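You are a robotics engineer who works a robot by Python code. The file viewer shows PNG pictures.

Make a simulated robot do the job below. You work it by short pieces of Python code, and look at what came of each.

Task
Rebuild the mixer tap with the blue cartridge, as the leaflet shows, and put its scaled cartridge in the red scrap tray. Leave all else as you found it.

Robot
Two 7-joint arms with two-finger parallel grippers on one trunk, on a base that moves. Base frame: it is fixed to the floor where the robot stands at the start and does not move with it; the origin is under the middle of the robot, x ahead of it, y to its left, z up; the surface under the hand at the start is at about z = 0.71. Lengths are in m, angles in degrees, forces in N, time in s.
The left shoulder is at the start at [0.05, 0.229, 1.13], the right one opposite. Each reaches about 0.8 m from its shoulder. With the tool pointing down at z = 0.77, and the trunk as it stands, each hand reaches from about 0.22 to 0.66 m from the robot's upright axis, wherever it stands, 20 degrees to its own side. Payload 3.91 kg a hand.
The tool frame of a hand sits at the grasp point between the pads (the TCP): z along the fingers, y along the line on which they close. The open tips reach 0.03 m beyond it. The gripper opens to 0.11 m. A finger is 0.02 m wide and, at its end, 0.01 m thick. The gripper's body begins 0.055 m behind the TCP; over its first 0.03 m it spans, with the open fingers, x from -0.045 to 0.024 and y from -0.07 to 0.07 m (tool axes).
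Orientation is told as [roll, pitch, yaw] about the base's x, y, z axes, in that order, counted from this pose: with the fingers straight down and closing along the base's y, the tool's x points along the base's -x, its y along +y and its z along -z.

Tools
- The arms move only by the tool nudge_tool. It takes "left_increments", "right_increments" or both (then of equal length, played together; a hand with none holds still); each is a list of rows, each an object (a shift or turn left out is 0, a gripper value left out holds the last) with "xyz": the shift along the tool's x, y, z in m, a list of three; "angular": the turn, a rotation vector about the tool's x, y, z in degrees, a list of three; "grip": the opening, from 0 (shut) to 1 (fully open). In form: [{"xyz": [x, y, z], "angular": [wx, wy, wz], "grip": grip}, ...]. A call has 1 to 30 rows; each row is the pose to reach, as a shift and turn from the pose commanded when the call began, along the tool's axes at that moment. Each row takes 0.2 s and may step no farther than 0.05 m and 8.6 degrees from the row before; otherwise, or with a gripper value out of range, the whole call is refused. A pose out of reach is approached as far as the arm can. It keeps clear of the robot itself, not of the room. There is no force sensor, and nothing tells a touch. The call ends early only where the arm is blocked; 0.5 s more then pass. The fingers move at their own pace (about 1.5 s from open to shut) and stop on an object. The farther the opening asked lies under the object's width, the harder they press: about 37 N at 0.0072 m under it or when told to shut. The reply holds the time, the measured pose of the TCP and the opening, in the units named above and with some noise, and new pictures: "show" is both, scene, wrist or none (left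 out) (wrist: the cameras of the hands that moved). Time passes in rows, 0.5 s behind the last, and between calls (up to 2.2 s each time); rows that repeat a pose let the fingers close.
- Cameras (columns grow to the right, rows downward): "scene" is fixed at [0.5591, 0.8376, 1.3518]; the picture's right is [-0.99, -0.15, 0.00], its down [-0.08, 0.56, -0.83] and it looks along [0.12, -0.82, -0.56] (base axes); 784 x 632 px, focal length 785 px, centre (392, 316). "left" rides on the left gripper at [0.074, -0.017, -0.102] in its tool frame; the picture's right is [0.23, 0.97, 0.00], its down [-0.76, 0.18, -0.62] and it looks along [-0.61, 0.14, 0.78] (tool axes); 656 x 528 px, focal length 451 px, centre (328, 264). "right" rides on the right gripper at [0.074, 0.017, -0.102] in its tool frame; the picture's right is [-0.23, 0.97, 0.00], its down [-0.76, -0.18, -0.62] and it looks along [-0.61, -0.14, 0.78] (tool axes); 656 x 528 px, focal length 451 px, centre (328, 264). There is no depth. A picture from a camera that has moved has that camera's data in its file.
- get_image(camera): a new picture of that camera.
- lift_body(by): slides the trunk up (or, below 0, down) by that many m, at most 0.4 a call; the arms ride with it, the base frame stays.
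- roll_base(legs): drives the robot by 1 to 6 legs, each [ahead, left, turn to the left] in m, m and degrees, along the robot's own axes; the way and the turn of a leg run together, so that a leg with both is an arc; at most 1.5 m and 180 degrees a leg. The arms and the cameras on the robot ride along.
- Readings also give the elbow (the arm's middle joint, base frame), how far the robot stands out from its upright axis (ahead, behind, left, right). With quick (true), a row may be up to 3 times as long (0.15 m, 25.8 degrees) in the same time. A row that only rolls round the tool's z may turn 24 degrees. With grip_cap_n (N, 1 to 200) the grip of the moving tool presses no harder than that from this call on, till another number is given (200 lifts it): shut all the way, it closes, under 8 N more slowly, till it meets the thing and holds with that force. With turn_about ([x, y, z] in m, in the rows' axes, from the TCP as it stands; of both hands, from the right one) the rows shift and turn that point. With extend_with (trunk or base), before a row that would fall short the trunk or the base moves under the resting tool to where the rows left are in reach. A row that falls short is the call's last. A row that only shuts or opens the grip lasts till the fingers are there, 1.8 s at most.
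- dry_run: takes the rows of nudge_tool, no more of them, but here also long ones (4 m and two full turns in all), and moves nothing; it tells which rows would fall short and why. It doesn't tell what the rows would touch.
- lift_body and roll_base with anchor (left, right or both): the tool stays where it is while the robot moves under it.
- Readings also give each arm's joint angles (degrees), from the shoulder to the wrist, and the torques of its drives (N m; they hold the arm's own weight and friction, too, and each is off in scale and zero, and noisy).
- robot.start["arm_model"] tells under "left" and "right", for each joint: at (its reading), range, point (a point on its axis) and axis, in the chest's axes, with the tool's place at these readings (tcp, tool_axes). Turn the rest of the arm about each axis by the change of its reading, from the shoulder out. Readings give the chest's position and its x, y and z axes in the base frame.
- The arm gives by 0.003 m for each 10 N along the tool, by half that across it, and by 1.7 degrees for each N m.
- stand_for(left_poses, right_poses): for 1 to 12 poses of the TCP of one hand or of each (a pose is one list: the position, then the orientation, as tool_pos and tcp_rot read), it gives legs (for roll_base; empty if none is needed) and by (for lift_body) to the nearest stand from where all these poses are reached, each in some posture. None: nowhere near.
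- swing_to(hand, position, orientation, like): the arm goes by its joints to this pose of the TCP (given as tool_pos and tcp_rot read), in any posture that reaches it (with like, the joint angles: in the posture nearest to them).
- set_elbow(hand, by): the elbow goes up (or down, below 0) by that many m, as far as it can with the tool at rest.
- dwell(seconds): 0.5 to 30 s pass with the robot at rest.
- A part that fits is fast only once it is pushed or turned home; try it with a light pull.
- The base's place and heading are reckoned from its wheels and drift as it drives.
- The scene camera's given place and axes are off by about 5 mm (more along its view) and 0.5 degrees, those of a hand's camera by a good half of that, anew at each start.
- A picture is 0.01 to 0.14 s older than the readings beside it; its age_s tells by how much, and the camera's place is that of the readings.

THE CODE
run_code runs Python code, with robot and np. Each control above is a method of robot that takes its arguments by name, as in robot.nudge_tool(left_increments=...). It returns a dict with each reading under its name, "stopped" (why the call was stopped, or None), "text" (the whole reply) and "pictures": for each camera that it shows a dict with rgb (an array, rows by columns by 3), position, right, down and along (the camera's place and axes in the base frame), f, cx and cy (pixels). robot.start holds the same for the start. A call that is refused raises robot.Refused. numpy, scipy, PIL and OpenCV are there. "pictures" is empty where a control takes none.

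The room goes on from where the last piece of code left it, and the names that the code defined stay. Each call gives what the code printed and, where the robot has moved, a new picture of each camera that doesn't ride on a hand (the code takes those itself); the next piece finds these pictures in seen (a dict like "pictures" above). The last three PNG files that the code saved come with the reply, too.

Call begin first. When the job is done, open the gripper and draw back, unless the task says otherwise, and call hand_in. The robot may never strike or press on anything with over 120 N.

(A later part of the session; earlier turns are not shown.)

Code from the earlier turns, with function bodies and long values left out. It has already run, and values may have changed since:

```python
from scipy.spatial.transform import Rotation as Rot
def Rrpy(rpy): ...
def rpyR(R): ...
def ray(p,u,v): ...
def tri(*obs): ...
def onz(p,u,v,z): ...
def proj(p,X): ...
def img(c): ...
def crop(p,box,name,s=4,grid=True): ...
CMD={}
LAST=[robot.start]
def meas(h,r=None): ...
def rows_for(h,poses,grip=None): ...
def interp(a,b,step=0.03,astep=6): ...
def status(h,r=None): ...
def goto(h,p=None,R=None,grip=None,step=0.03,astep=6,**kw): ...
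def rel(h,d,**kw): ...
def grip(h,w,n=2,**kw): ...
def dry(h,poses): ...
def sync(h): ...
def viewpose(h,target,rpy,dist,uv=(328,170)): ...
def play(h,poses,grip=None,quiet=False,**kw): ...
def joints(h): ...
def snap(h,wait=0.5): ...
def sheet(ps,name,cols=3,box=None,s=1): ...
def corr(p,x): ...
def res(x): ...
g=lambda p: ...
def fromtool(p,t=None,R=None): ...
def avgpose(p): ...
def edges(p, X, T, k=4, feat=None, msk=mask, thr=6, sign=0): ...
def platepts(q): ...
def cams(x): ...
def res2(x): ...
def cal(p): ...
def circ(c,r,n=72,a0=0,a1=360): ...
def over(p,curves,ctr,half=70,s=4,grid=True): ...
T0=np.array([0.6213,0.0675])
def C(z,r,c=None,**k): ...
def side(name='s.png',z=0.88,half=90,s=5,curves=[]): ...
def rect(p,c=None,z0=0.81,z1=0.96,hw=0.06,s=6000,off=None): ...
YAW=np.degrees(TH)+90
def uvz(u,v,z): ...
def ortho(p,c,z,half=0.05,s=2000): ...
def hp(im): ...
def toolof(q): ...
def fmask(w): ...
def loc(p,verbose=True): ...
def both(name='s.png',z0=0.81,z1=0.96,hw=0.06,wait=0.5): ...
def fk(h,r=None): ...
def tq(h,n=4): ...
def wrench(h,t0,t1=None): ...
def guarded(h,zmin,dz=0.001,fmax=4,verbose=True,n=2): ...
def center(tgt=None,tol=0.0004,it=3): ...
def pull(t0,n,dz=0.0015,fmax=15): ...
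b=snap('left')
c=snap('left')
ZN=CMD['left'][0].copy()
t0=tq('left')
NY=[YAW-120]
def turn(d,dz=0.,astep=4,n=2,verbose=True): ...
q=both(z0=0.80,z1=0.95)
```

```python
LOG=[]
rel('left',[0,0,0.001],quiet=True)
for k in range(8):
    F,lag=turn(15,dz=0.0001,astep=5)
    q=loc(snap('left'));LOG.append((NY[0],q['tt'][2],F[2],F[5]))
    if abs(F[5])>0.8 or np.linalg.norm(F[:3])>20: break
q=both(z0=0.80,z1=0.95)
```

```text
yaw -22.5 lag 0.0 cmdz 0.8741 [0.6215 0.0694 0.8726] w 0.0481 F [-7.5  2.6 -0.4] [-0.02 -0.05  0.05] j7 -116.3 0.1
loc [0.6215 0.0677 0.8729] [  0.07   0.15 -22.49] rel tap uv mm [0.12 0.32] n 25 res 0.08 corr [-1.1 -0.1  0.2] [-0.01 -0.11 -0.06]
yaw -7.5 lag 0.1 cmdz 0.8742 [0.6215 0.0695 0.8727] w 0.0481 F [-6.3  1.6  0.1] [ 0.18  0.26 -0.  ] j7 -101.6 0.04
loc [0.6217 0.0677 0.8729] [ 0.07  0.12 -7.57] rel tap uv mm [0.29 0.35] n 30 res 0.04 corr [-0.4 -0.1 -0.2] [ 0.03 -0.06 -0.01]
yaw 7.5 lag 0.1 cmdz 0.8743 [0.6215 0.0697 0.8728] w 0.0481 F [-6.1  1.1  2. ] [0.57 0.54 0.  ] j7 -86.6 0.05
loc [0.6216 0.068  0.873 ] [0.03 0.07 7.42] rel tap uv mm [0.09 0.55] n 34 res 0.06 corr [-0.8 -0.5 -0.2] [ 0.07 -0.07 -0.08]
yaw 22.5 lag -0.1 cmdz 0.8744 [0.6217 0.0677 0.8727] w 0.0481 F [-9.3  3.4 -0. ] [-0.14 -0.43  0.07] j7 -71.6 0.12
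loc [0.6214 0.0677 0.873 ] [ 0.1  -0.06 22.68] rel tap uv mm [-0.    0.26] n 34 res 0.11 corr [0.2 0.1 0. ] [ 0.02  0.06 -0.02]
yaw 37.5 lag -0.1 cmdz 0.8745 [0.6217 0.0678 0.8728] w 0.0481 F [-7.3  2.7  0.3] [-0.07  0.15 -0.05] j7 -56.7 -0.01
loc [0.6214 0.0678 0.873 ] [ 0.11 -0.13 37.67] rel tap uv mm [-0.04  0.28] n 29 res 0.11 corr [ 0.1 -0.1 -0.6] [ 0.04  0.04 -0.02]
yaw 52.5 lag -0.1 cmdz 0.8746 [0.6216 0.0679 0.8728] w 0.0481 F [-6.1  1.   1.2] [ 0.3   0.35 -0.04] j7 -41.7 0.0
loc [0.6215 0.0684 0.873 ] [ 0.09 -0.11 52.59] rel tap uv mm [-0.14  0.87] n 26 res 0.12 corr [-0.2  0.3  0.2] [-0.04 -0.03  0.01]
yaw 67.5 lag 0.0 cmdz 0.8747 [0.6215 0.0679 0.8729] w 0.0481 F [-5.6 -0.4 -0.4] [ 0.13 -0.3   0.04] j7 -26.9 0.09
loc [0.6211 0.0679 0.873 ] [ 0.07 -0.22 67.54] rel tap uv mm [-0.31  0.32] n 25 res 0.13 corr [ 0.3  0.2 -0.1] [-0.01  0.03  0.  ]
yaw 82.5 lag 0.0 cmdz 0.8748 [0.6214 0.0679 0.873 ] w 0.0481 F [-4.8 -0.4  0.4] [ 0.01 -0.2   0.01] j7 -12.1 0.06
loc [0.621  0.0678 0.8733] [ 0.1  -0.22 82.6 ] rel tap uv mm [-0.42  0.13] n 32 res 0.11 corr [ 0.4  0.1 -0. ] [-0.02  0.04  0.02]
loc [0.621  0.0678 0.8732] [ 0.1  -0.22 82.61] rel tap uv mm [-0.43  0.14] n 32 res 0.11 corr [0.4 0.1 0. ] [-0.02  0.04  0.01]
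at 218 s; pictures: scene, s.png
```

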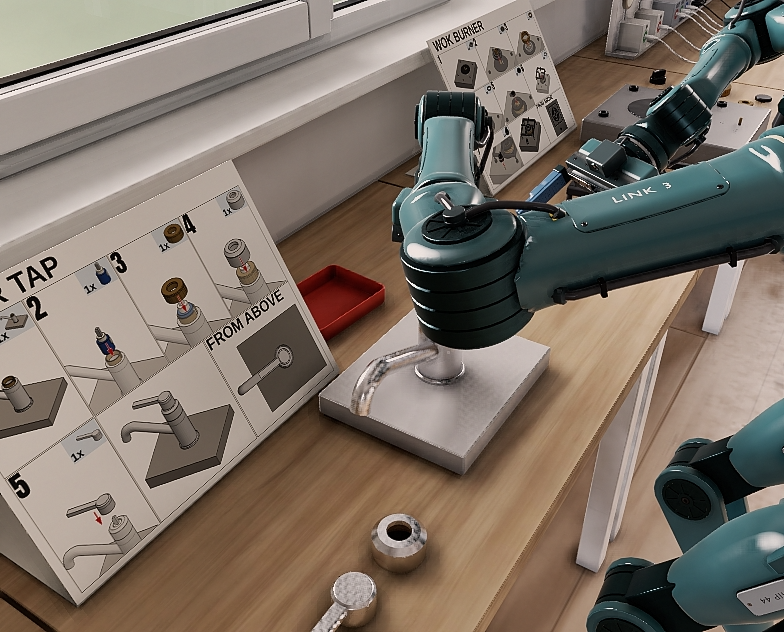

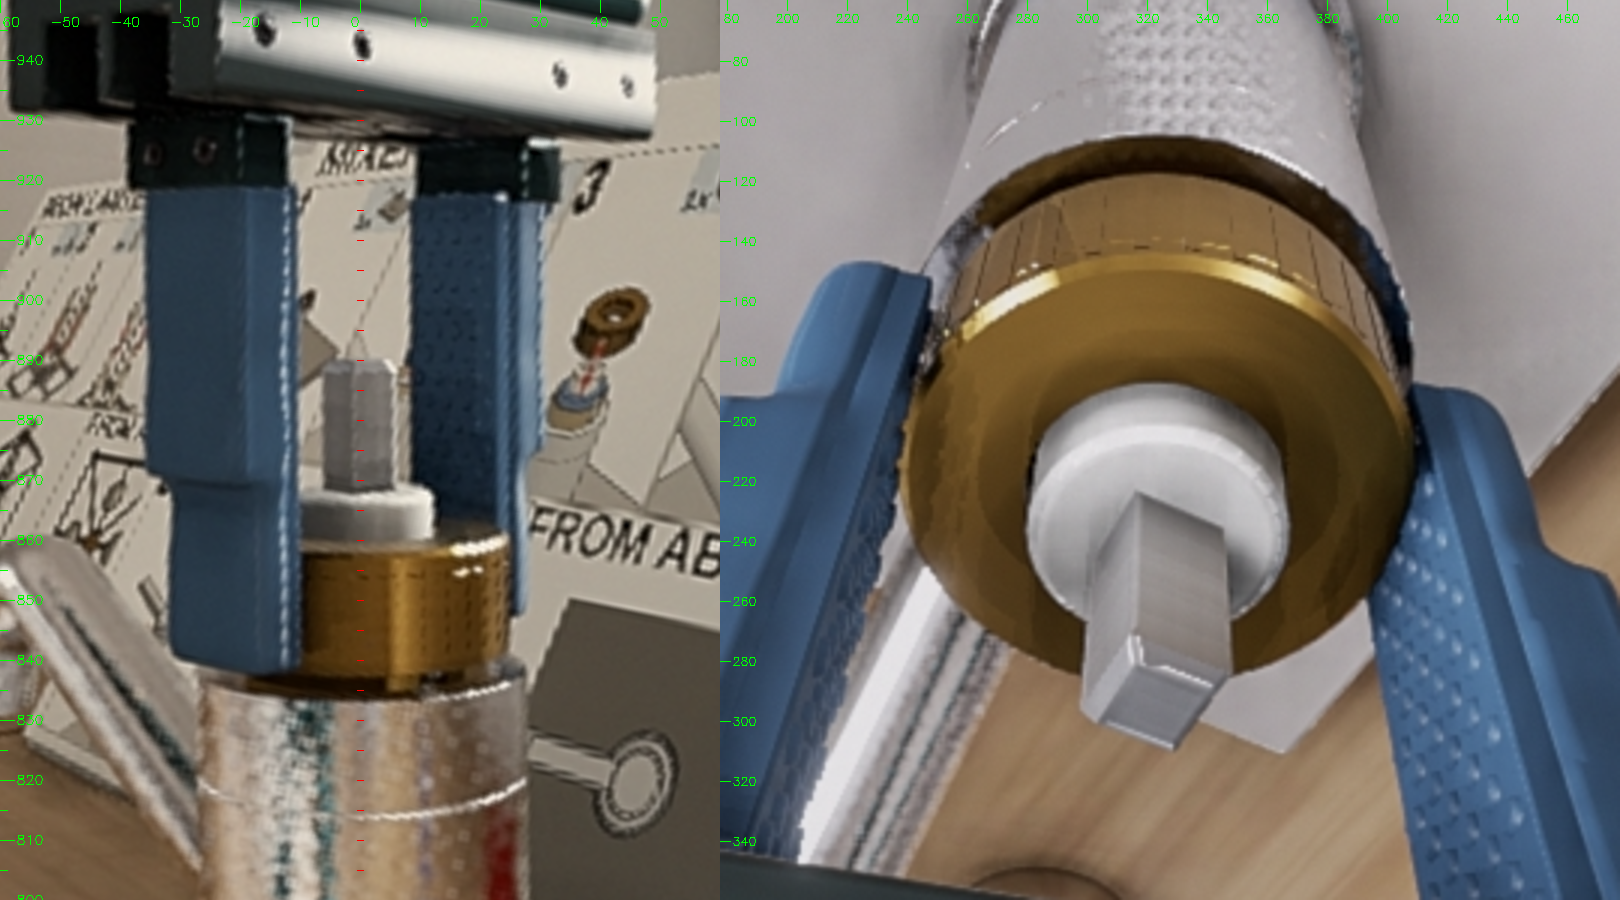

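```python
joints('left')
for k in range(11):
    F,lag=turn(15,dz=0.0001,astep=5)
    q=loc(snap('left'),verbose=False);LOG.append((NY[0],q['tt'][2],F[2],F[5]));print('   z',round(q['tt'][2],4),LAST[0]['left_elbow'])
    if abs(F[5])>0.8 or np.linalg.norm(F[:3])>20 or LAST[0]['left_elbow'][2]<0.97 or CMD['left'][0][2]-q['tt'][2]<0.0006: break
q=both(z0=0.80,z1=0.95)
```

```text
left [70.4, 42.2, -79.2, 104.2, -104.5, 91.3, -12.0] tq [15.35, -1.68, 7.42, 1.48, 0.37, -0.37, -0.08] elbow [0.578, 0.362, 1.0636]
yaw 97.5 lag 0.1 cmdz 0.8749 [0.6213 0.0679 0.873 ] w 0.0481 F [-5.4 -0.2  2. ] [ 0.11 -0.13 -0.  ] j7 2.7 0.04
   z 0.8733 [0.5791, 0.361, 1.0607]
yaw 112.5 lag 0.1 cmdz 0.8750 [0.6209 0.0674 0.8741] w 0.0481 F [-6.6  0.9  0.5] [-0.09 -0.59  0.02] j7 17.4 0.07
   z 0.8734 [0.5766, 0.3645, 1.054]
yaw 127.5 lag 0.0 cmdz 0.8751 [0.6208 0.0674 0.8742] w 0.0481 F [-6.1  0.6  2.4] [-0.07 -0.55  0.03] j7 32.4 0.08
   z 0.8736 [0.5715, 0.3633, 1.0504]
yaw 142.5 lag -0.2 cmdz 0.8752 [0.6207 0.0673 0.8742] w 0.0481 F [-7.6  2.4  2.6] [-0.4  -0.8   0.01] j7 47.3 0.06
   z 0.8735 [0.5756, 0.3643, 1.0503]
yaw 157.5 lag 0.0 cmdz 0.8753 [0.6206 0.0672 0.8743] w 0.0481 F [-7.7  3.5  2.5] [-0.66 -0.91  0.02] j7 61.9 0.06
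   z 0.8737 [0.5708, 0.3645, 1.0449]
yaw 172.5 lag 0.0 cmdz 0.8754 [0.6206 0.0671 0.8743] w 0.0481 F [-6.6  2.1  0.9] [-0.37 -0.65  0.02] j7 76.7 0.06
   z 0.8737 [0.5709, 0.3624, 1.0385]
yaw 187.5 lag 0.0 cmdz 0.8755 [0.6206 0.067  0.8744] w 0.0481 F [-7.3  8.4  3.6] [-1.17 -0.79 -0.06] j7 91.3 -0.02
   z 0.8738 [0.5711, 0.3645, 1.0382]
yaw 202.5 lag 0.2 cmdz 0.8756 [0.6206 0.0669 0.8745] w 0.0481 F [-7.5  8.1  3.6] [-1.17 -0.86 -0.08] j7 105.9 -0.04
   z 0.874 [0.5674, 0.3618, 1.0306]
yaw 217.5 lag 0.2 cmdz 0.8757 [0.6222 0.0679 0.8731] w 0.0481 F [-6.8  7.1  3.6] [-0.76 -0.63 -0.09] j7 120.6 -0.05
   z 0.8737 [0.5656, 0.3614, 1.0282]
yaw 232.5 lag 0.1 cmdz 0.8758 [0.6223 0.0678 0.8731] w 0.0481 F [-7.4  7.2  3.7] [-0.84 -0.72 -0.08] j7 135.5 -0.04
   z 0.8738 [0.5653, 0.3612, 1.0275]
yaw 247.5 lag -0.2 cmdz 0.8759 [0.6224 0.0677 0.8732] w 0.0481 F [-6.8  7.5  3.9] [-0.89 -0.58 -0.11] j7 150.5 -0.06
   z 0.8738 [0.5646, 0.358, 1.0207]
loc [0.6214 0.0668 0.8738] [  -0.05   -0.02 -112.28] rel tap uv mm [ 0.38 -0.55] n 23 res 0.08 corr [-0.3  0.3 -0.1] [-0.04 -0.03 -0.02]
at 246 s; pictures: scene, s.png
```

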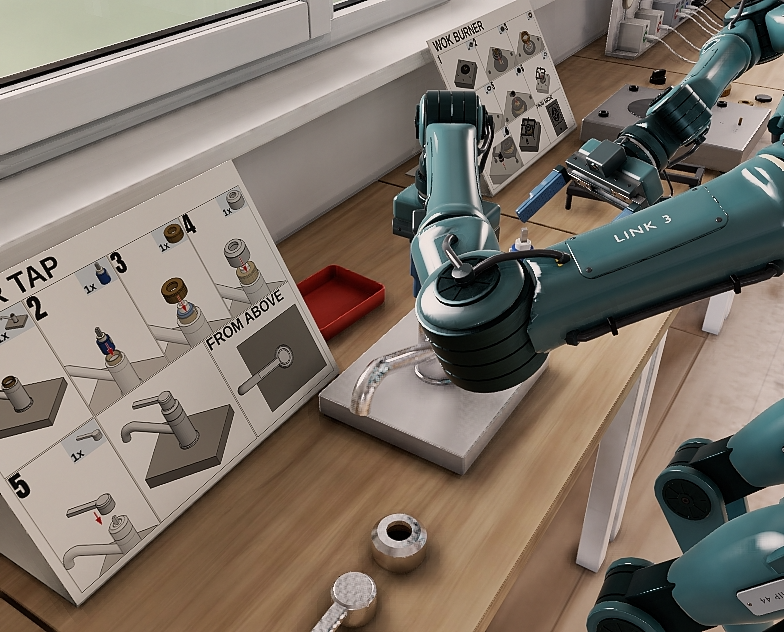

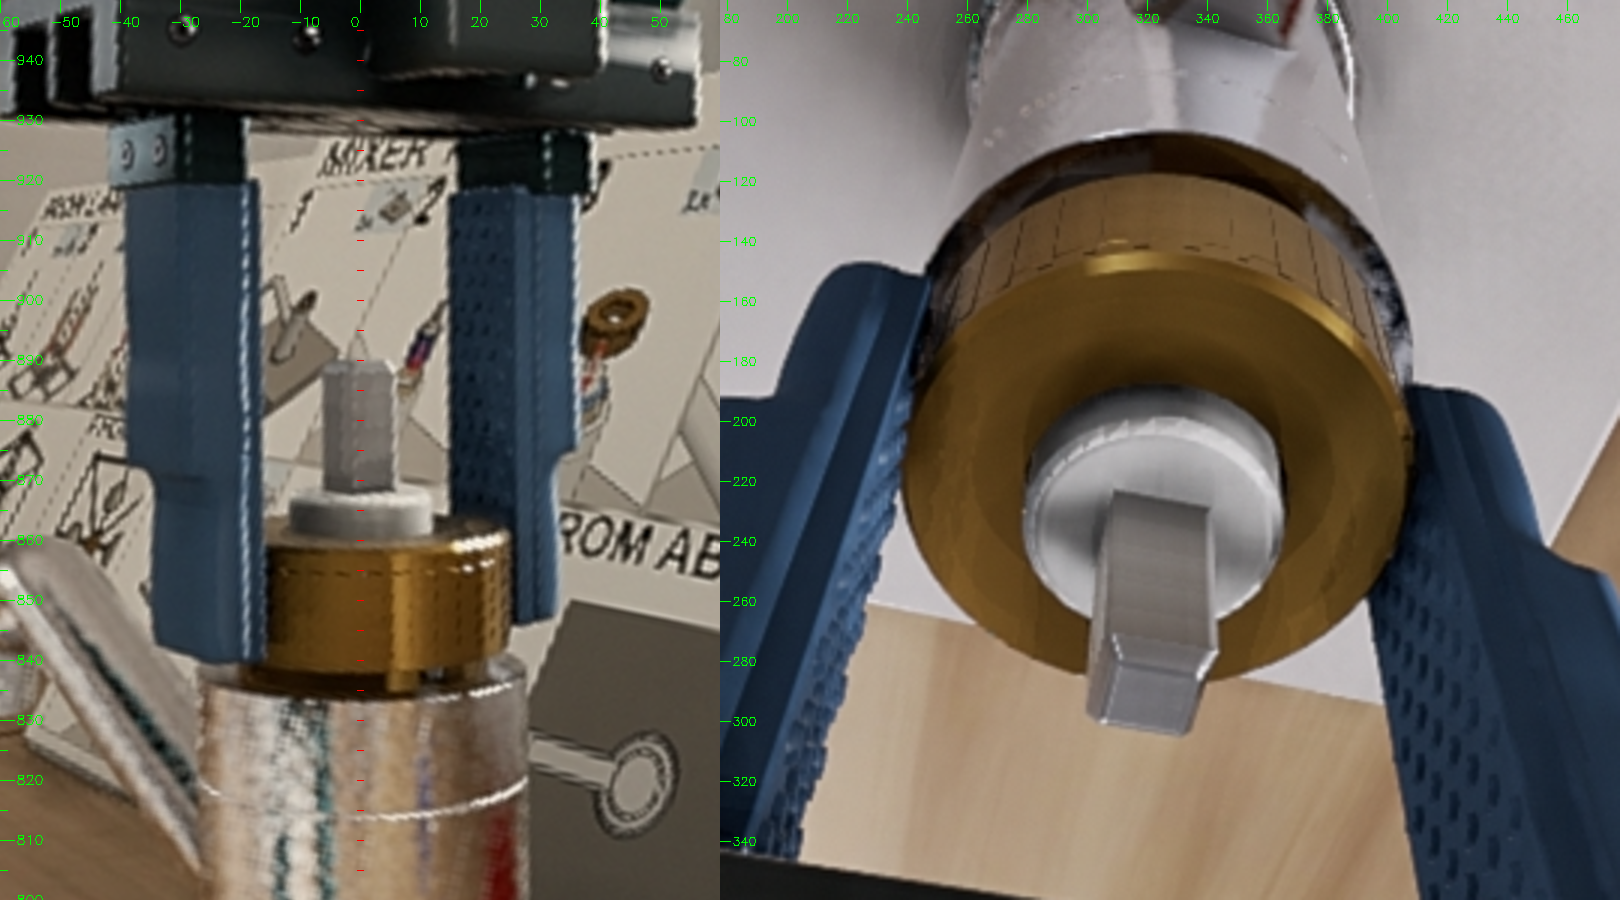

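```python
t0=tq('left');pull(t0,2,dz=0.001,fmax=8);q=loc(snap('left'))
if q['tt'][2]<0.8752:
    goto('left',[*CMD['left'][0][:2],0.8742],quiet=True)
    grip('left',0.072);q=loc(snap('left'))
    rel('left',[0,0,0.06],step=0.015)
    r=robot.set_elbow(hand='left',by=0.13);LAST[0]=r;status('left');joints('left')
```

```text
cmd z 0.8769 [0.6224 0.0677 0.8732] 0.0481 F [-0.7  0.1  2.6] [ 0.03 -0.31  0.03]
cmd z 0.8779 [0.6224 0.0677 0.8732] 0.0481 F [-1.5  2.6  5. ] [ 0.09 -0.44  0.07]
loc [0.6215 0.0669 0.8739] [  -0.05   -0.08 -112.29] rel tap uv mm [ 0.37 -0.44] n 23 res 0.06 corr [-0.3  0.3 -0.2] [-0.03 -0.03 -0.01]
left t 253.0 pos [0.6225 0.0678 0.8746] rot [0.0, -0.1, -112.3] w 0.0721 err mm [1.1 1.1 0.4] deg [-0.1  0.   0.2] stop None
loc [0.6215 0.0672 0.8746] [  -0.     -0.14 -112.29] rel tap uv mm [ 0.3  -0.25] n 28 res 0.09 corr [-0.2  0.4 -0.1] [-0.04 -0.02 -0.03]
left t 254.8 pos [0.6202 0.0661 0.9345] rot [0.0, -0.1, -112.3] w 0.0721 err mm [-1.2 -0.6  0.3] deg [-0.1  0.   0.2] stop None
left t 256.4 pos [0.6199 0.066  0.9343] rot [0.0, 0.0, -112.4] w 0.0721 err mm [-1.5 -0.7  0.1] deg [ 0.  -0.   0.1] stop None
left [100.9, 42.0, -106.9, 106.2, -84.9, 78.8, 155.1] tq [12.52, -1.88, 5.57, -0.76, 0.08, 0.31, 0.01] elbow [0.5882, 0.3601, 1.1808]
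at 256 s; pictures: scene
```

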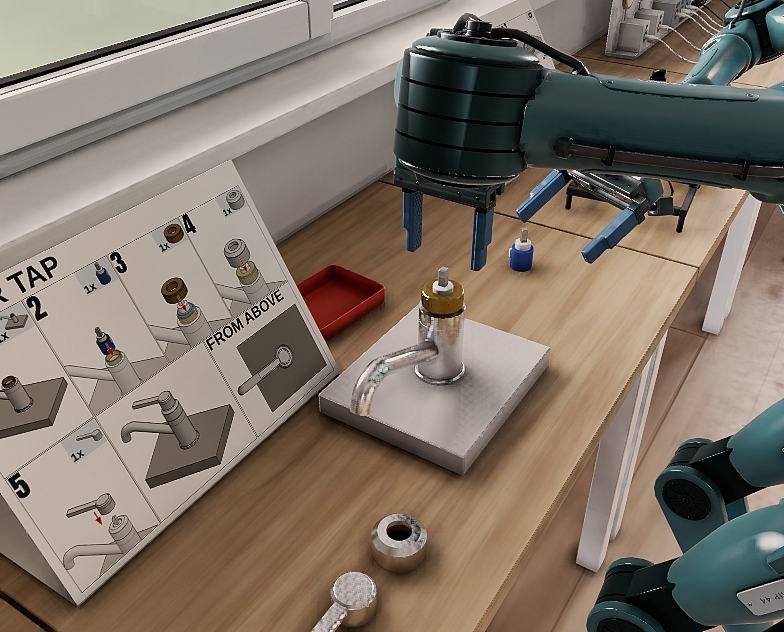

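```python
TOT=[301.0]
def spin(to,astep=16):
    d=to-NY[0];p0,Ra=CMD['left'];k=max(1,int(np.ceil(abs(d)/astep)))
    # pure rolls about the tool's z, in pieces under 180 degrees
    for a in np.array_split(np.arange(1,k+1),int(np.ceil(abs(d)/160))):
        play('left',[(p0,Rot.from_euler('z',d*i/k,degrees=True).as_matrix()@Ra) for i in a],quiet=True)
    NY[0]=to
spin(YAW-120);status('left');joints('left')
goto('left',[*T0,0.90],step=0.015);goto('left',[*T0,0.874],step=0.01);center()
grip('left',0.0,n=3);q=loc(snap('left'));t0=tq('left');joints('left')
rel('left',[0,0,0.0018],quiet=True)
def unscrew(n):
    for k in range(n):
        F,lag=turn(15,dz=0.0000625,astep=5,n=1);TOT[0]+=15
        q=loc(snap('left'),verbose=False);print('   tot',TOT[0],'z',round(q['tt'][2],4),'lagz',round((CMD['left'][0][2]-q['tt'][2])*1000,1),LAST[0]['left_elbow'][2])
        if abs(F[5])>0.8 or np.linalg.norm(F[:3])>20 or LAST[0]['left_elbow'][2]<0.97 or CMD['left'][0][2]-q['tt'][2]<0.0005: break
unscrew(20)
q=both(z0=0.80,z1=0.95)
```

```text
left t 261.0 pos [0.6204 0.0659 0.9335] rot [0.2, 0.0, -53.4] w 0.0721 err mm [-1.  -0.8 -0.7] deg [ 0.1 -0.2  0.1] stop None
left [95.0, 42.8, -100.5, 106.1, -88.6, 82.3, -145.6] tq [12.82, -1.24, 5.57, -0.5, 0.14, 0.23, -0.05] elbow [0.5871, 0.3618, 1.1635]
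left t 262.1 pos [0.621  0.069  0.9017] rot [0.2, 0.0, -53.4] w 0.0721 err mm [-0.3  1.5  1.7] deg [ 0.1 -0.2  0.1] stop None
left t 263.2 pos [0.621  0.0678 0.8739] rot [0.3, 0.0, -53.4] w 0.0721 err mm [-0.3  0.3 -0.1] deg [ 0.2 -0.2  0.1] stop None
loc [0.6211 0.0681 0.8744] [  0.18  -0.01 -53.3 ] rel tap uv mm [-0.4   0.43] n 29 res 0.09 corr [-0.2  0.  -0.5] [ 0.01 -0.02 -0.02]
loc [0.6208 0.067  0.8744] [  0.25  -0.07 -53.27] rel tap uv mm [-0.26 -0.63] n 28 res 0.03 corr [ 0.2  0.4 -0.3] [-0.02  0.01  0.02]
loc [0.622  0.0681 0.8745] [  0.2   -0.   -53.33] rel tap uv mm [0.34 0.85] n 28 res 0.06 corr [-0.   0.1  0.1] [-0.02 -0.   -0.03]
left t 267.3 pos [0.6229 0.0668 0.8759] rot [0.3, 0.0, -53.3] w 0.0482 err mm [1.6 0.  1.9] deg [ 0.2 -0.2  0.2] stop None
loc [0.6216 0.0674 0.8746] [  0.27   0.05 -53.29] rel tap uv mm [0.36 0.01] n 26 res 0.12 corr [ 0.  -0.9  0.7] [ 0.06 -0.01 -0.02]
left [88.6, 41.7, -103.4, 104.0, -94.9, 76.6, -145.3] tq [13.02, -1.05, 5.46, 0.09, 0.26, 0.18, -0.05] elbow [0.5889, 0.3568, 1.1408]
yaw -38.5 lag -0.1 cmdz 0.8759 [0.623  0.0668 0.8759] w 0.0482 F [-2.7 -0.3  2.1] [0.11 0.03 0.  ] j7 -130.5 0.0
   tot 316.0 z 0.8746 lagz 1.3 1.1399
yaw -23.5 lag -0.1 cmdz 0.8759 [0.6231 0.0669 0.876 ] w 0.0482 F [-2.7  0.5  2. ] [-0.2   0.17 -0.01] j7 -115.5 -0.01
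   tot 331.0 z 0.8747 lagz 1.2 1.1377
yaw -8.5 lag -0.2 cmdz 0.8760 [0.6215 0.0681 0.8747] w 0.0482 F [-1.9 -4.1  2.3] [0.35 0.27 0.01] j7 -100.6 0.01
   tot 346.0 z 0.8747 lagz 1.3 1.1347
yaw 6.5 lag -0.2 cmdz 0.8760 [0.6215 0.0682 0.8747] w 0.0482 F [-4.7 -0.5  3.4] [-0.45 -0.59  0.07] j7 -85.6 0.07
   tot 361.0 z 0.8748 lagz 1.3 1.134
yaw 21.5 lag 0.1 cmdz 0.8761 [0.6215 0.0683 0.8748] w 0.0482 F [-4.2 -1.8  3.3] [ 0.03 -0.29  0.11] j7 -70.9 0.11
   tot 376.0 z 0.8748 lagz 1.3 1.1314
yaw 36.5 lag 0.0 cmdz 0.8762 [0.6214 0.0684 0.8749] w 0.0482 F [-2.2  0.4  2.5] [-0.18 -0.64  0.1 ] j7 -56.0 0.1
   tot 391.0 z 0.8748 lagz 1.4 1.1312
yaw 51.5 lag -0.1 cmdz 0.8762 [0.6214 0.0685 0.8749] w 0.0482 F [-1.2 -2.1  4.1] [-0.16 -0.73  0.12] j7 -41.0 0.12
   tot 406.0 z 0.8748 lagz 1.4 1.1256
yaw 66.5 lag -0.2 cmdz 0.8763 [0.6213 0.0685 0.875 ] w 0.0482 F [-1.4 -1.7  4.2] [-0.11 -0.7   0.13] j7 -26.0 0.13
   tot 421.0 z 0.8748 lagz 1.5 1.1233
yaw 81.5 lag 0.1 cmdz 0.8764 [0.6212 0.0686 0.8751] w 0.0482 F [-2.4 -2.4  5.1] [-0.05 -0.15  0.05] j7 -11.0 0.05
   tot 436.0 z 0.875 lagz 1.3 1.1291
yaw 96.5 lag 0.0 cmdz 0.8764 [0.621  0.0685 0.8752] w 0.0482 F [-1.7 -1.7  5.4] [-0.31  0.19 -0.07] j7 4.1 -0.07
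   tot 451.0 z 0.8752 lagz 1.3 1.1272
yaw 111.5 lag -0.1 cmdz 0.8765 [0.6206 0.068  0.8751] w 0.0482 F [-3.1 -2.8  5. ] [-0.11 -0.42  0.06] j7 19.1 0.06
   tot 466.0 z 0.8752 lagz 1.3 1.1262
yaw 126.5 lag -0.2 cmdz 0.8765 [0.6205 0.068  0.8751] w 0.0482 F [-2.4 -1.3  5.2] [-0.26  0.03 -0.08] j7 34.0 -0.08
   tot 481.0 z 0.8753 lagz 1.3 1.1236
yaw 141.5 lag -0.3 cmdz 0.8766 [0.6205 0.0679 0.8752] w 0.0482 F [-2.4 -1.1  5.4] [-0.4  -0.63  0.06] j7 49.1 0.06
   tot 496.0 z 0.8754 lagz 1.2 1.1218
yaw 156.5 lag -0.2 cmdz 0.8767 [0.6204 0.0678 0.8753] w 0.0482 F [-2.6 -0.2  4.8] [-0.54 -0.68  0.11] j7 63.9 0.11
   tot 511.0 z 0.8755 lagz 1.2 1.1202
yaw 171.5 lag 0.2 cmdz 0.8767 [0.6204 0.0677 0.8754] w 0.0482 F [-1.9  2.7  6. ] [-0.62 -0.68  0.04] j7 78.6 0.04
   tot 526.0 z 0.8755 lagz 1.2 1.1168
yaw 186.5 lag 0.2 cmdz 0.8768 [0.6204 0.0677 0.8754] w 0.0482 F [-2.5  4.4  6.1] [-1.04 -0.84  0.05] j7 93.3 0.04
   tot 541.0 z 0.8757 lagz 1.1 1.1147
yaw 201.5 lag 0.2 cmdz 0.8769 [0.6204 0.0675 0.8755] w 0.0482 F [-2.7  4.1  6.4] [-0.75 -0.85  0.  ] j7 108.4 0.0
   tot 556.0 z 0.8758 lagz 1.0 1.1107
yaw 216.5 lag 0.1 cmdz 0.8769 [0.6204 0.0675 0.8756] w 0.0482 F [-6.   3.7  5.9] [-0.96 -0.83  0.04] j7 123.6 0.04
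   tot 571.0 z 0.8757 lagz 1.2 1.1126
yaw 231.5 lag -0.2 cmdz 0.8770 [0.6215 0.0669 0.8769] w 0.0482 F [-2.4  3.8  5.9] [-0.7  -0.6   0.07] j7 138.7 0.07
   tot 586.0 z 0.8757 lagz 1.3 1.1079
yaw 246.5 lag -0.2 cmdz 0.8770 [0.6216 0.0668 0.877 ] w 0.0482 F [-1.2  3.   6.3] [-0.55 -0.48 -0.01] j7 153.5 -0.01
   tot 601.0 z 0.8757 lagz 1.3 1.1093
loc [0.6213 0.067  0.8757] [  -0.07    0.02 -113.34] rel tap uv mm [ 0.23 -0.5 ] n 25 res 0.11 corr [-0.5 -0.6  0. ] [ 0.05 -0.05 -0.01]
at 309 s; pictures: scene, s.png
```

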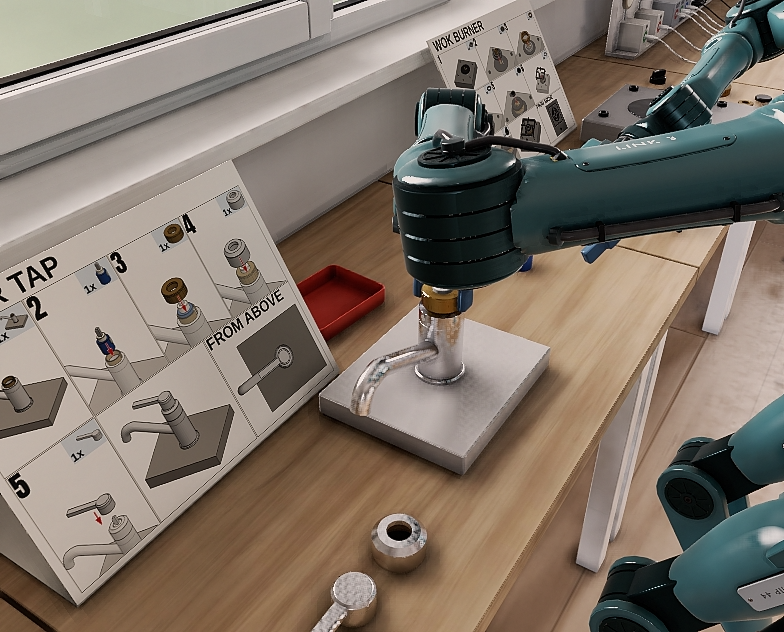

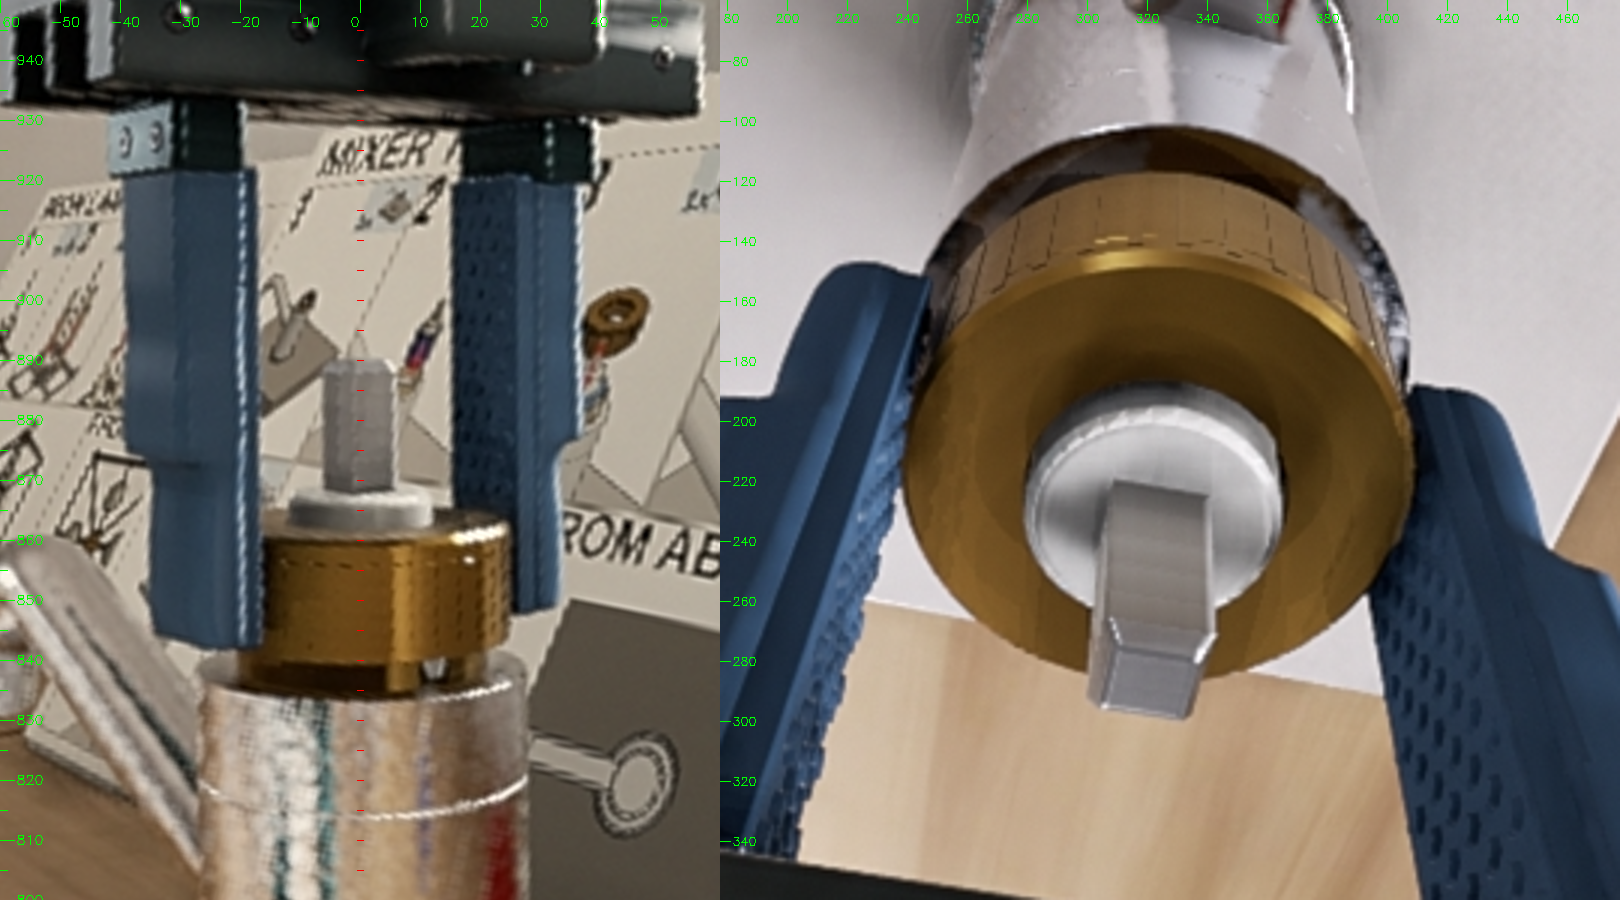

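```python
def stroke_open(zg):
    goto('left',[*CMD['left'][0][:2],CMD['left'][0][2]-0.0015],quiet=True)
    grip('left',0.068,quiet=True)
    spin(YAW-120)
    goto('left',[*CMD['left'][0][:2],zg],quiet=True);center(it=2)
    grip('left',0.0,n=3);return loc(snap('left'))
q=stroke_open(0.8752);t0=tq('left');joints('left')
rel('left',[0,0,0.002],quiet=True)
unscrew(20)
q=both(z0=0.80,z1=0.95)
```

```text
loc [0.6214 0.0672 0.8762] [  0.17   0.14 -53.28] rel tap uv mm [ 0.18 -0.2 ] n 25 res 0.08 corr [ 0.3  0.3 -0.3] [-0.02  0.02 -0.03]
left t 317.1 pos [0.6219 0.0674 0.8755] rot [0.2, 0.2, -53.3] w 0.0481 err mm [0.6 0.6 0.3] deg [ 0.3 -0.   0.2] stop None
loc [0.6215 0.0672 0.8753] [  0.19   0.16 -53.25] rel tap uv mm [ 0.31 -0.17] n 25 res 0.07 corr [ 0.2 -0.4 -0.1] [ 0.04  0.02 -0.03]
left [86.7, 41.6, -102.7, 103.5, -96.1, 76.3, -145.5] tq [12.28, -1.79, 5.26, 1.23, 0.74, 0.2, 0.04] elbow [0.5914, 0.3554, 1.1402]
yaw -38.5 lag 0.0 cmdz 0.8773 [0.622  0.0675 0.8755] w 0.0481 F [-0.8  1.8  4.9] [0.   0.07 0.  ] j7 -130.7 0.05
   tot 616.0 z 0.8754 lagz 1.9 1.1375
yaw -23.5 lag 0.0 cmdz 0.8773 [0.6221 0.0676 0.8756] w 0.0481 F [-1.4  2.6  6.1] [-0.15 -0.2   0.02] j7 -115.8 0.07
   tot 631.0 z 0.8754 lagz 1.9 1.14
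yaw -8.5 lag 0.0 cmdz 0.8774 [0.6221 0.0677 0.8757] w 0.0481 F [-0.6  1.9  5.6] [-0.19 -0.02  0.03] j7 -101.0 0.08
   tot 646.0 z 0.8755 lagz 1.9 1.1361
yaw 6.5 lag -0.1 cmdz 0.8774 [0.6221 0.0678 0.8757] w 0.0481 F [-0.5 -0.3  4.4] [-0.06 -0.    0.02] j7 -85.9 0.07
   tot 661.0 z 0.8756 lagz 1.9 1.1332
yaw 21.5 lag 0.0 cmdz 0.8775 [0.6221 0.0679 0.8758] w 0.0481 F [-0.6  0.   3.8] [-0.31 -0.11  0.01] j7 -71.3 0.06
   tot 676.0 z 0.8755 lagz 2.0 1.1303
yaw 36.5 lag 0.2 cmdz 0.8776 [0.622  0.0675 0.8751] w 0.0481 F [-1.1  0.3  5.5] [-0.18 -0.13  0.03] j7 -56.4 0.08
   tot 691.0 z 0.8756 lagz 2.0 1.131
yaw 51.5 lag 0.1 cmdz 0.8776 [0.622  0.0675 0.8752] w 0.0481 F [ 2.1 -0.8  7. ] [-0.28 -0.19  0.05] j7 -41.2 0.1
   tot 706.0 z 0.8755 lagz 2.1 1.1315
yaw 66.5 lag 0.0 cmdz 0.8777 [0.6219 0.0675 0.8753] w 0.0481 F [ 1.9 -1.3  7.2] [-0.27 -0.17  0.03] j7 -26.0 0.08
   tot 721.0 z 0.8756 lagz 2.1 1.1273
yaw 81.5 lag 0.0 cmdz 0.8778 [0.6218 0.0675 0.8753] w 0.0481 F [ 2.9 -2.8  7.1] [ 0.03 -0.02 -0.01] j7 -11.2 0.04
   tot 736.0 z 0.8757 lagz 2.1 1.1229
yaw 96.5 lag -0.1 cmdz 0.8778 [0.6217 0.0675 0.8754] w 0.0481 F [ 0.7 -2.2  7.1] [-0.07  0.02 -0.01] j7 3.8 0.04
   tot 751.0 z 0.8759 lagz 1.9 1.1241
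yaw 111.5 lag -0.3 cmdz 0.8779 [0.6217 0.0674 0.8755] w 0.0481 F [ 2.7 -2.1  7.9] [-0.19 -0.23  0.02] j7 18.8 0.07
   tot 766.0 z 0.876 lagz 1.9 1.1167
yaw 126.5 lag 0.0 cmdz 0.8779 [0.6208 0.0672 0.8771] w 0.0481 F [2.1 2.3 8.1] [-0.4  -0.38 -0.08] j7 33.7 -0.03
   tot 781.0 z 0.8762 lagz 1.8 1.1213
yaw 141.5 lag 0.2 cmdz 0.8780 [0.6208 0.0672 0.8771] w 0.0481 F [2.9 2.4 8.6] [-0.34 -0.28 -0.03] j7 48.5 0.02
   tot 796.0 z 0.8763 lagz 1.7 1.118
yaw 156.5 lag -0.1 cmdz 0.8781 [0.6208 0.0672 0.8772] w 0.0481 F [3.4 2.  9.1] [-0.25 -0.31 -0.03] j7 63.5 0.02
   tot 811.0 z 0.8764 lagz 1.7 1.1156
yaw 171.5 lag -0.1 cmdz 0.8781 [0.6208 0.0671 0.8773] w 0.0481 F [2.3 2.3 8. ] [-0.73 -0.52  0.03] j7 78.3 0.08
   tot 826.0 z 0.8764 lagz 1.8 1.1122
yaw 186.5 lag -0.4 cmdz 0.8782 [0.6207 0.0671 0.8774] w 0.0481 F [2.3 2.6 8.5] [-0.4  -0.49 -0.04] j7 93.5 0.01
   tot 841.0 z 0.8765 lagz 1.7 1.1106
yaw 201.5 lag 0.2 cmdz 0.8783 [0.6208 0.067  0.8774] w 0.0481 F [3.3 1.9 8.7] [-0.2  -0.15 -0.05] j7 108.2 0.0
   tot 856.0 z 0.8768 lagz 1.4 1.1106
yaw 216.5 lag 0.1 cmdz 0.8783 [0.6208 0.0669 0.8774] w 0.0481 F [1.7 3.1 8.5] [-0.46 -0.49 -0.03] j7 123.0 0.02
   tot 871.0 z 0.8765 lagz 1.8 1.1072
yaw 231.5 lag 0.0 cmdz 0.8784 [0.6208 0.0668 0.8775] w 0.0479 F [-0.2  0.6  8.2] [-0.53 -0.49  0.04] j7 138.1 0.09
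   tot 886.0 z 0.8766 lagz 1.8 1.1055
yaw 246.5 lag -0.1 cmdz 0.8784 [0.6209 0.0668 0.8776] w 0.0479 F [1.4 4.2 8.8] [-0.67 -0.52 -0.04] j7 153.0 0.01
   tot 901.0 z 0.8767 lagz 1.7 1.1001
loc [0.6213 0.0672 0.8767] [  -0.18    0.21 -113.38] rel tap uv mm [ 0.14 -0.3 ] n 23 res 0.07 corr [ 0.3 -0.3  0.4] [ 0.02  0.03 -0.01]
at 359 s; pictures: scene, s.png
```

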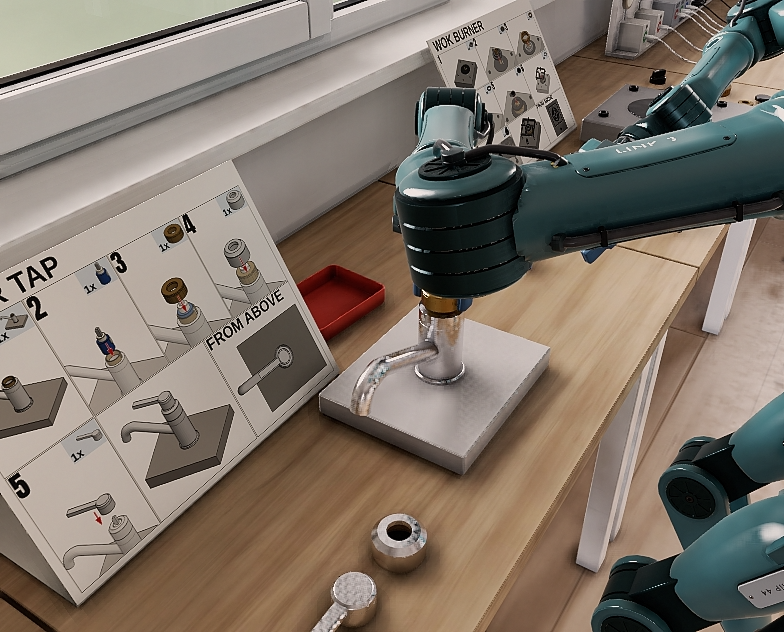

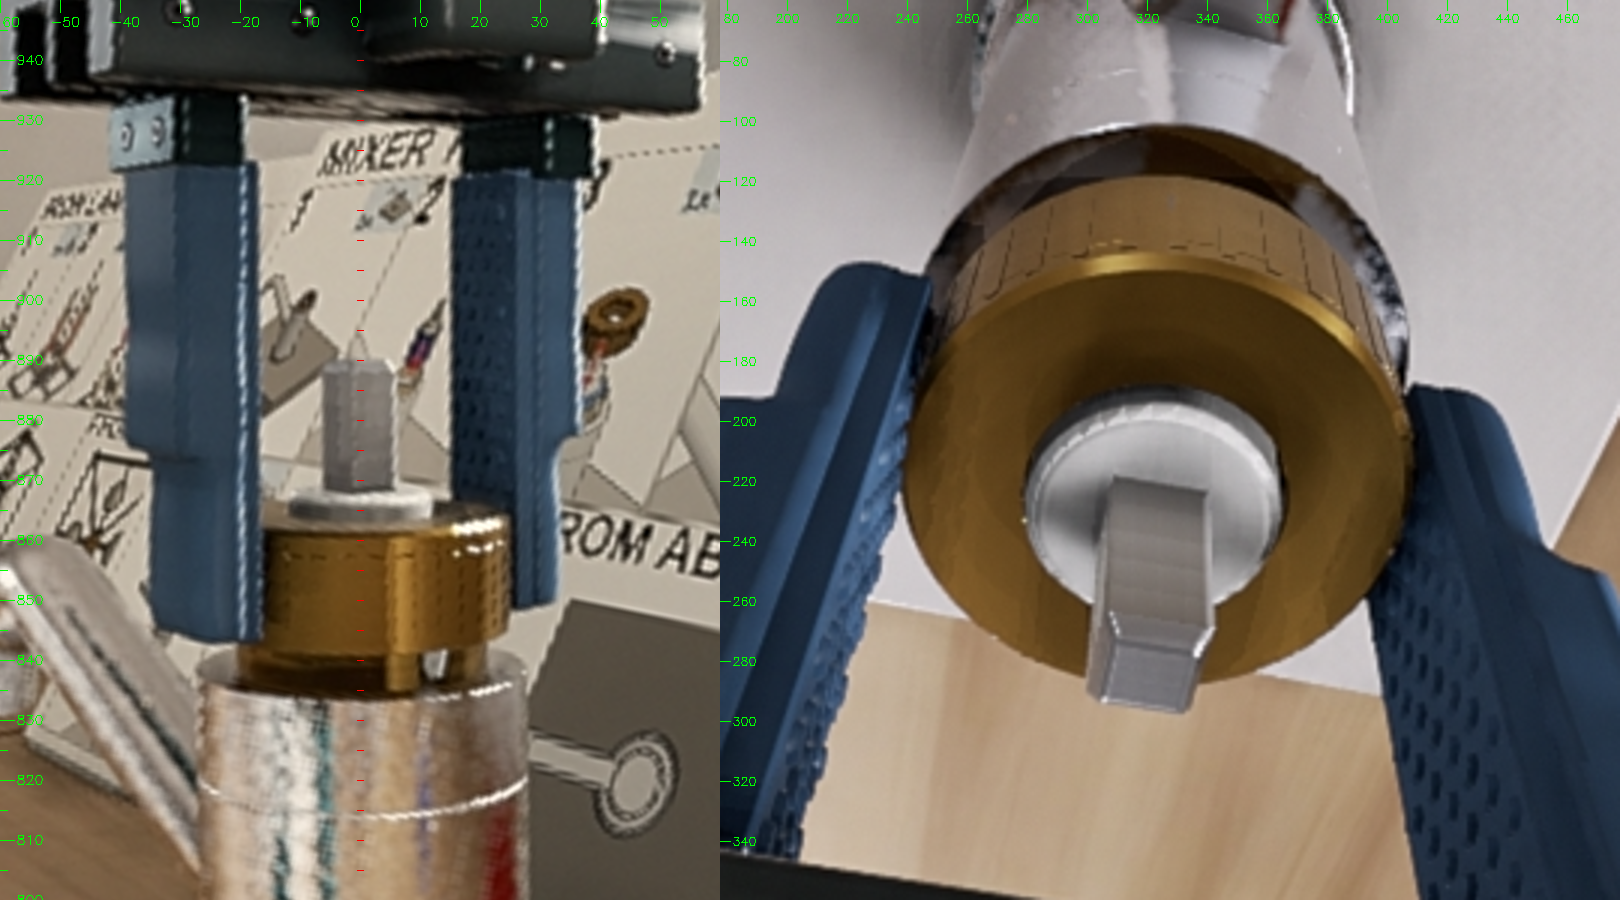

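```python
q=stroke_open(0.8760);t0=tq('left');joints('left')
rel('left',[0,0,0.002],quiet=True)
unscrew(20)
q=both(z0=0.80,z1=0.95)
```

```text
loc [0.6213 0.0675 0.8783] [  0.19   0.05 -53.31] rel tap uv mm [-0.01 -0.04] n 25 res 0.07 corr [-0.  -0.1  0.7] [-0.02 -0.02 -0.  ]
left t 367.6 pos [0.6213 0.0678 0.8798] rot [0.3, 0.1, -53.3] w 0.0482 err mm [-0.   1.   3.8] deg [ 0.3 -0.2  0.2] stop None
loc [0.6214 0.0675 0.8784] [  0.26   0.13 -53.3 ] rel tap uv mm [0.04 0.04] n 25 res 0.06 corr [-0.1 -0.1  0.7] [-0.01 -0.02 -0.01]
left [85.5, 41.6, -101.5, 103.2, -96.9, 77.0, -145.6] tq [13.18, -2.18, 5.97, 0.28, 0.14, -0.33, 0.06] elbow [0.5913, 0.3542, 1.1396]
yaw -38.5 lag -0.1 cmdz 0.8781 [0.6214 0.0678 0.8798] w 0.0482 F [-3.4  3.4  5.9] [-0.15  0.03  0.02] j7 -130.7 0.07
   tot 916.0 z 0.8783 lagz -0.2 1.1406
loc [0.6216 0.0675 0.8783] [  0.25   0.12 -38.41] rel tap uv mm [0.23 0.13] n 25 res 0.04 corr [-0.2 -0.5  0.3] [ 0.04 -0.03  0.  ]
at 373 s; pictures: scene, s.png
```

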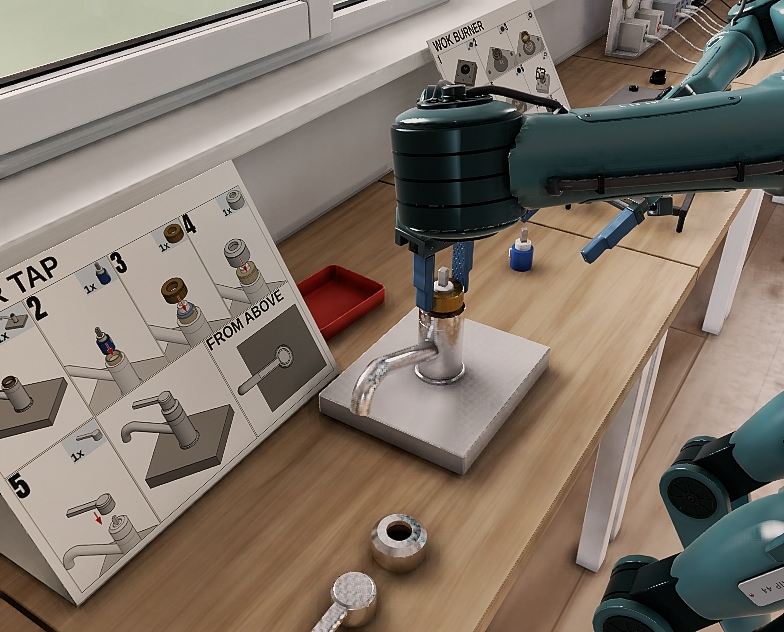

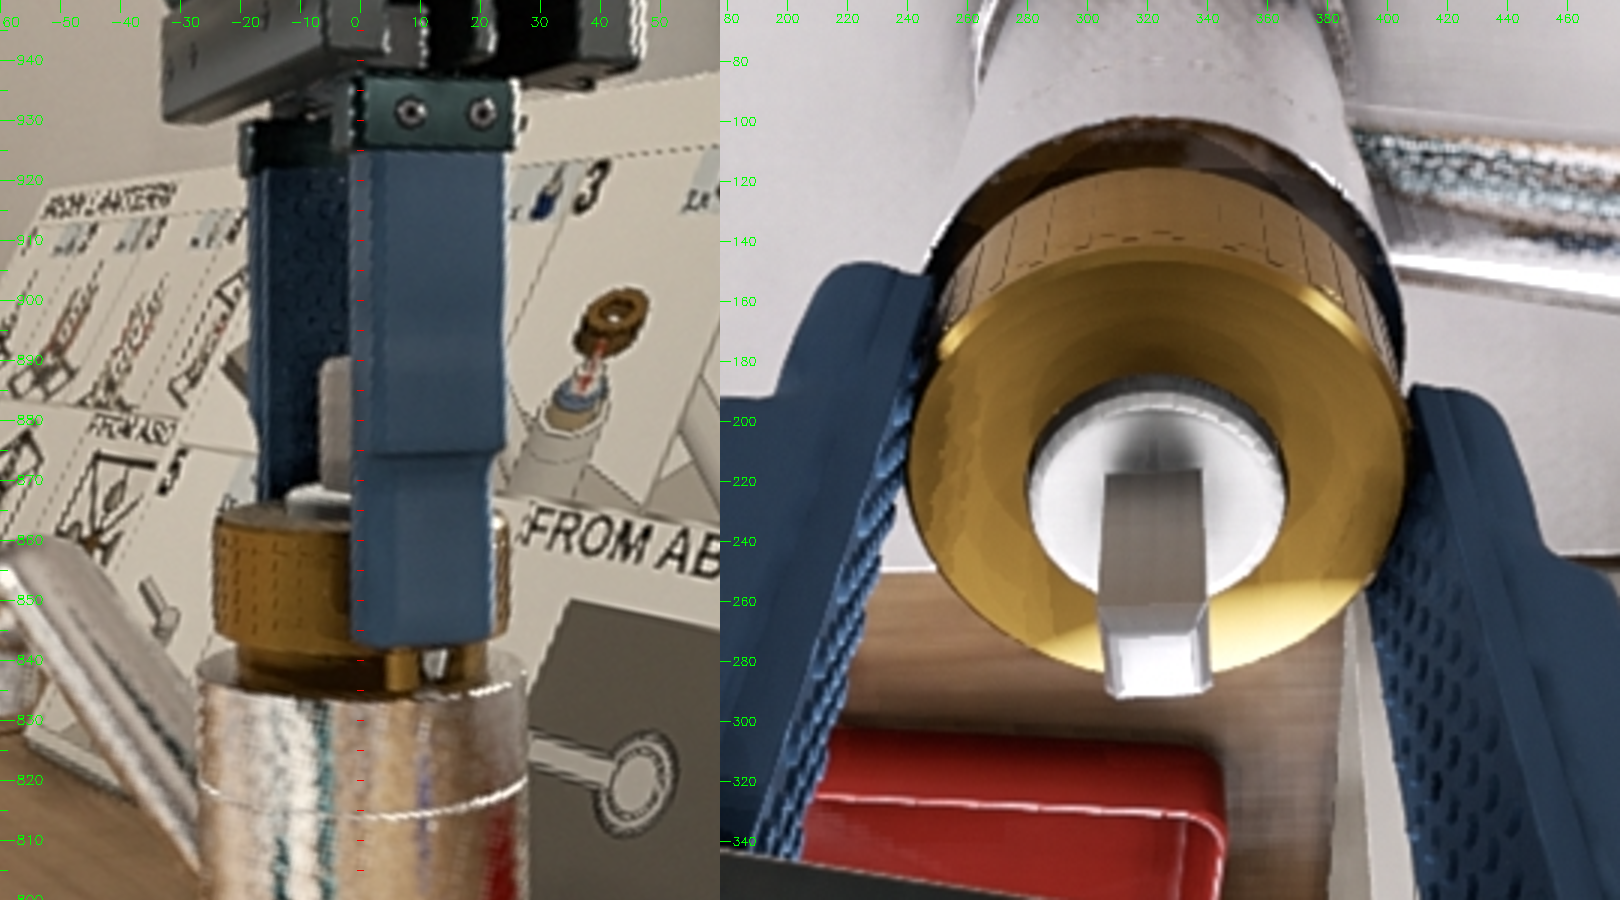

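```python
def unscrew(n):
    zl=loc(snap('left'),verbose=False)['tt'][2]
    for k in range(n):
        F,lag=turn(15,dz=0.0000625,astep=5,n=1);TOT[0]+=15
        q=loc(snap('left'),verbose=False);z=q['tt'][2];print('   tot',TOT[0],'z',round(z,4),'lagz',round((CMD['left'][0][2]-z)*1000,1),LAST[0]['left_elbow'][2])
        if abs(F[5])>0.8 or np.linalg.norm(F[:3])>20 or LAST[0]['left_elbow'][2]<0.97 or z-zl>0.0007: break
        zl=z
rel('left',[0,0,0.0007],quiet=True)
unscrew(19)
q=both(z0=0.80,z1=0.95)
```

```text
yaw -23.5 lag -0.1 cmdz 0.8788 [0.6215 0.0679 0.8799] w 0.0482 F [-4.1  3.4  7.6] [-0.12  0.02  0.02] j7 -115.7 0.07
   tot 931.0 z 0.8784 lagz 0.4 1.1404
yaw -8.5 lag -0.1 cmdz 0.8789 [0.6216 0.068  0.88  ] w 0.0482 F [-4.   3.8  6.2] [-0.25 -0.04  0.01] j7 -101.0 0.06
   tot 946.0 z 0.8786 lagz 0.3 1.1347
yaw 6.5 lag -0.1 cmdz 0.8789 [0.6216 0.0682 0.88  ] w 0.0482 F [-4.4  4.5  5.9] [-0.39 -0.17  0.03] j7 -86.0 0.08
   tot 961.0 z 0.8785 lagz 0.5 1.1301
yaw 21.5 lag -0.1 cmdz 0.8790 [0.6216 0.0683 0.8801] w 0.0482 F [-4.3  2.2  5.1] [-0.46 -0.22  0.05] j7 -71.2 0.1
   tot 976.0 z 0.8786 lagz 0.5 1.1324
yaw 36.5 lag -0.1 cmdz 0.8791 [0.6214 0.0683 0.8802] w 0.0482 F [-4.3  2.9  7.8] [-0.48 -0.21  0.02] j7 -56.0 0.07
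   tot 991.0 z 0.8786 lagz 0.5 1.1328
yaw 51.5 lag 0.0 cmdz 0.8791 [0.6213 0.0674 0.8777] w 0.0482 F [-4.3  1.1  4.9] [-0.14 -0.18  0.04] j7 -41.4 0.09
   tot 1006.0 z 0.8785 lagz 0.6 1.1297
yaw 66.5 lag -0.1 cmdz 0.8792 [0.6212 0.0675 0.8778] w 0.0482 F [-1.7  4.4  6.3] [-0.36 -0.31 -0.06] j7 -26.5 -0.01
   tot 1021.0 z 0.8785 lagz 0.7 1.1234
yaw 81.5 lag 0.0 cmdz 0.8793 [0.6212 0.0675 0.8779] w 0.0482 F [-3.   1.9  5.7] [-0.39 -0.29  0.01] j7 -11.7 0.06
   tot 1036.0 z 0.8788 lagz 0.5 1.1232
yaw 96.5 lag 0.0 cmdz 0.8793 [0.6211 0.0675 0.8779] w 0.0482 F [-1.6  3.6  6. ] [-0.69 -0.47 -0.02] j7 3.2 0.03
   tot 1051.0 z 0.8789 lagz 0.5 1.119
yaw 111.5 lag 0.0 cmdz 0.8794 [0.6209 0.0675 0.878 ] w 0.0482 F [-0.7  2.2  5.7] [-0.45 -0.29 -0.09] j7 18.3 -0.04
   tot 1066.0 z 0.8788 lagz 0.5 1.1261
yaw 126.5 lag -0.1 cmdz 0.8794 [0.6209 0.0682 0.8823] w 0.0482 F [-2.2  3.3  1. ] [-0.6  -0.42 -0.06] j7 33.6 -0.01
   tot 1081.0 z 0.8819 lagz -2.5 1.1208
loc [0.6206 0.067  0.8818] [ -0.41  -0.16 126.56] rel tap uv mm [-0.43 -0.78] n 30 res 0.12 corr [ 0.4 -0.2  0.1] [0.02 0.03 0.04]
at 396 s; pictures: scene, s.png
```

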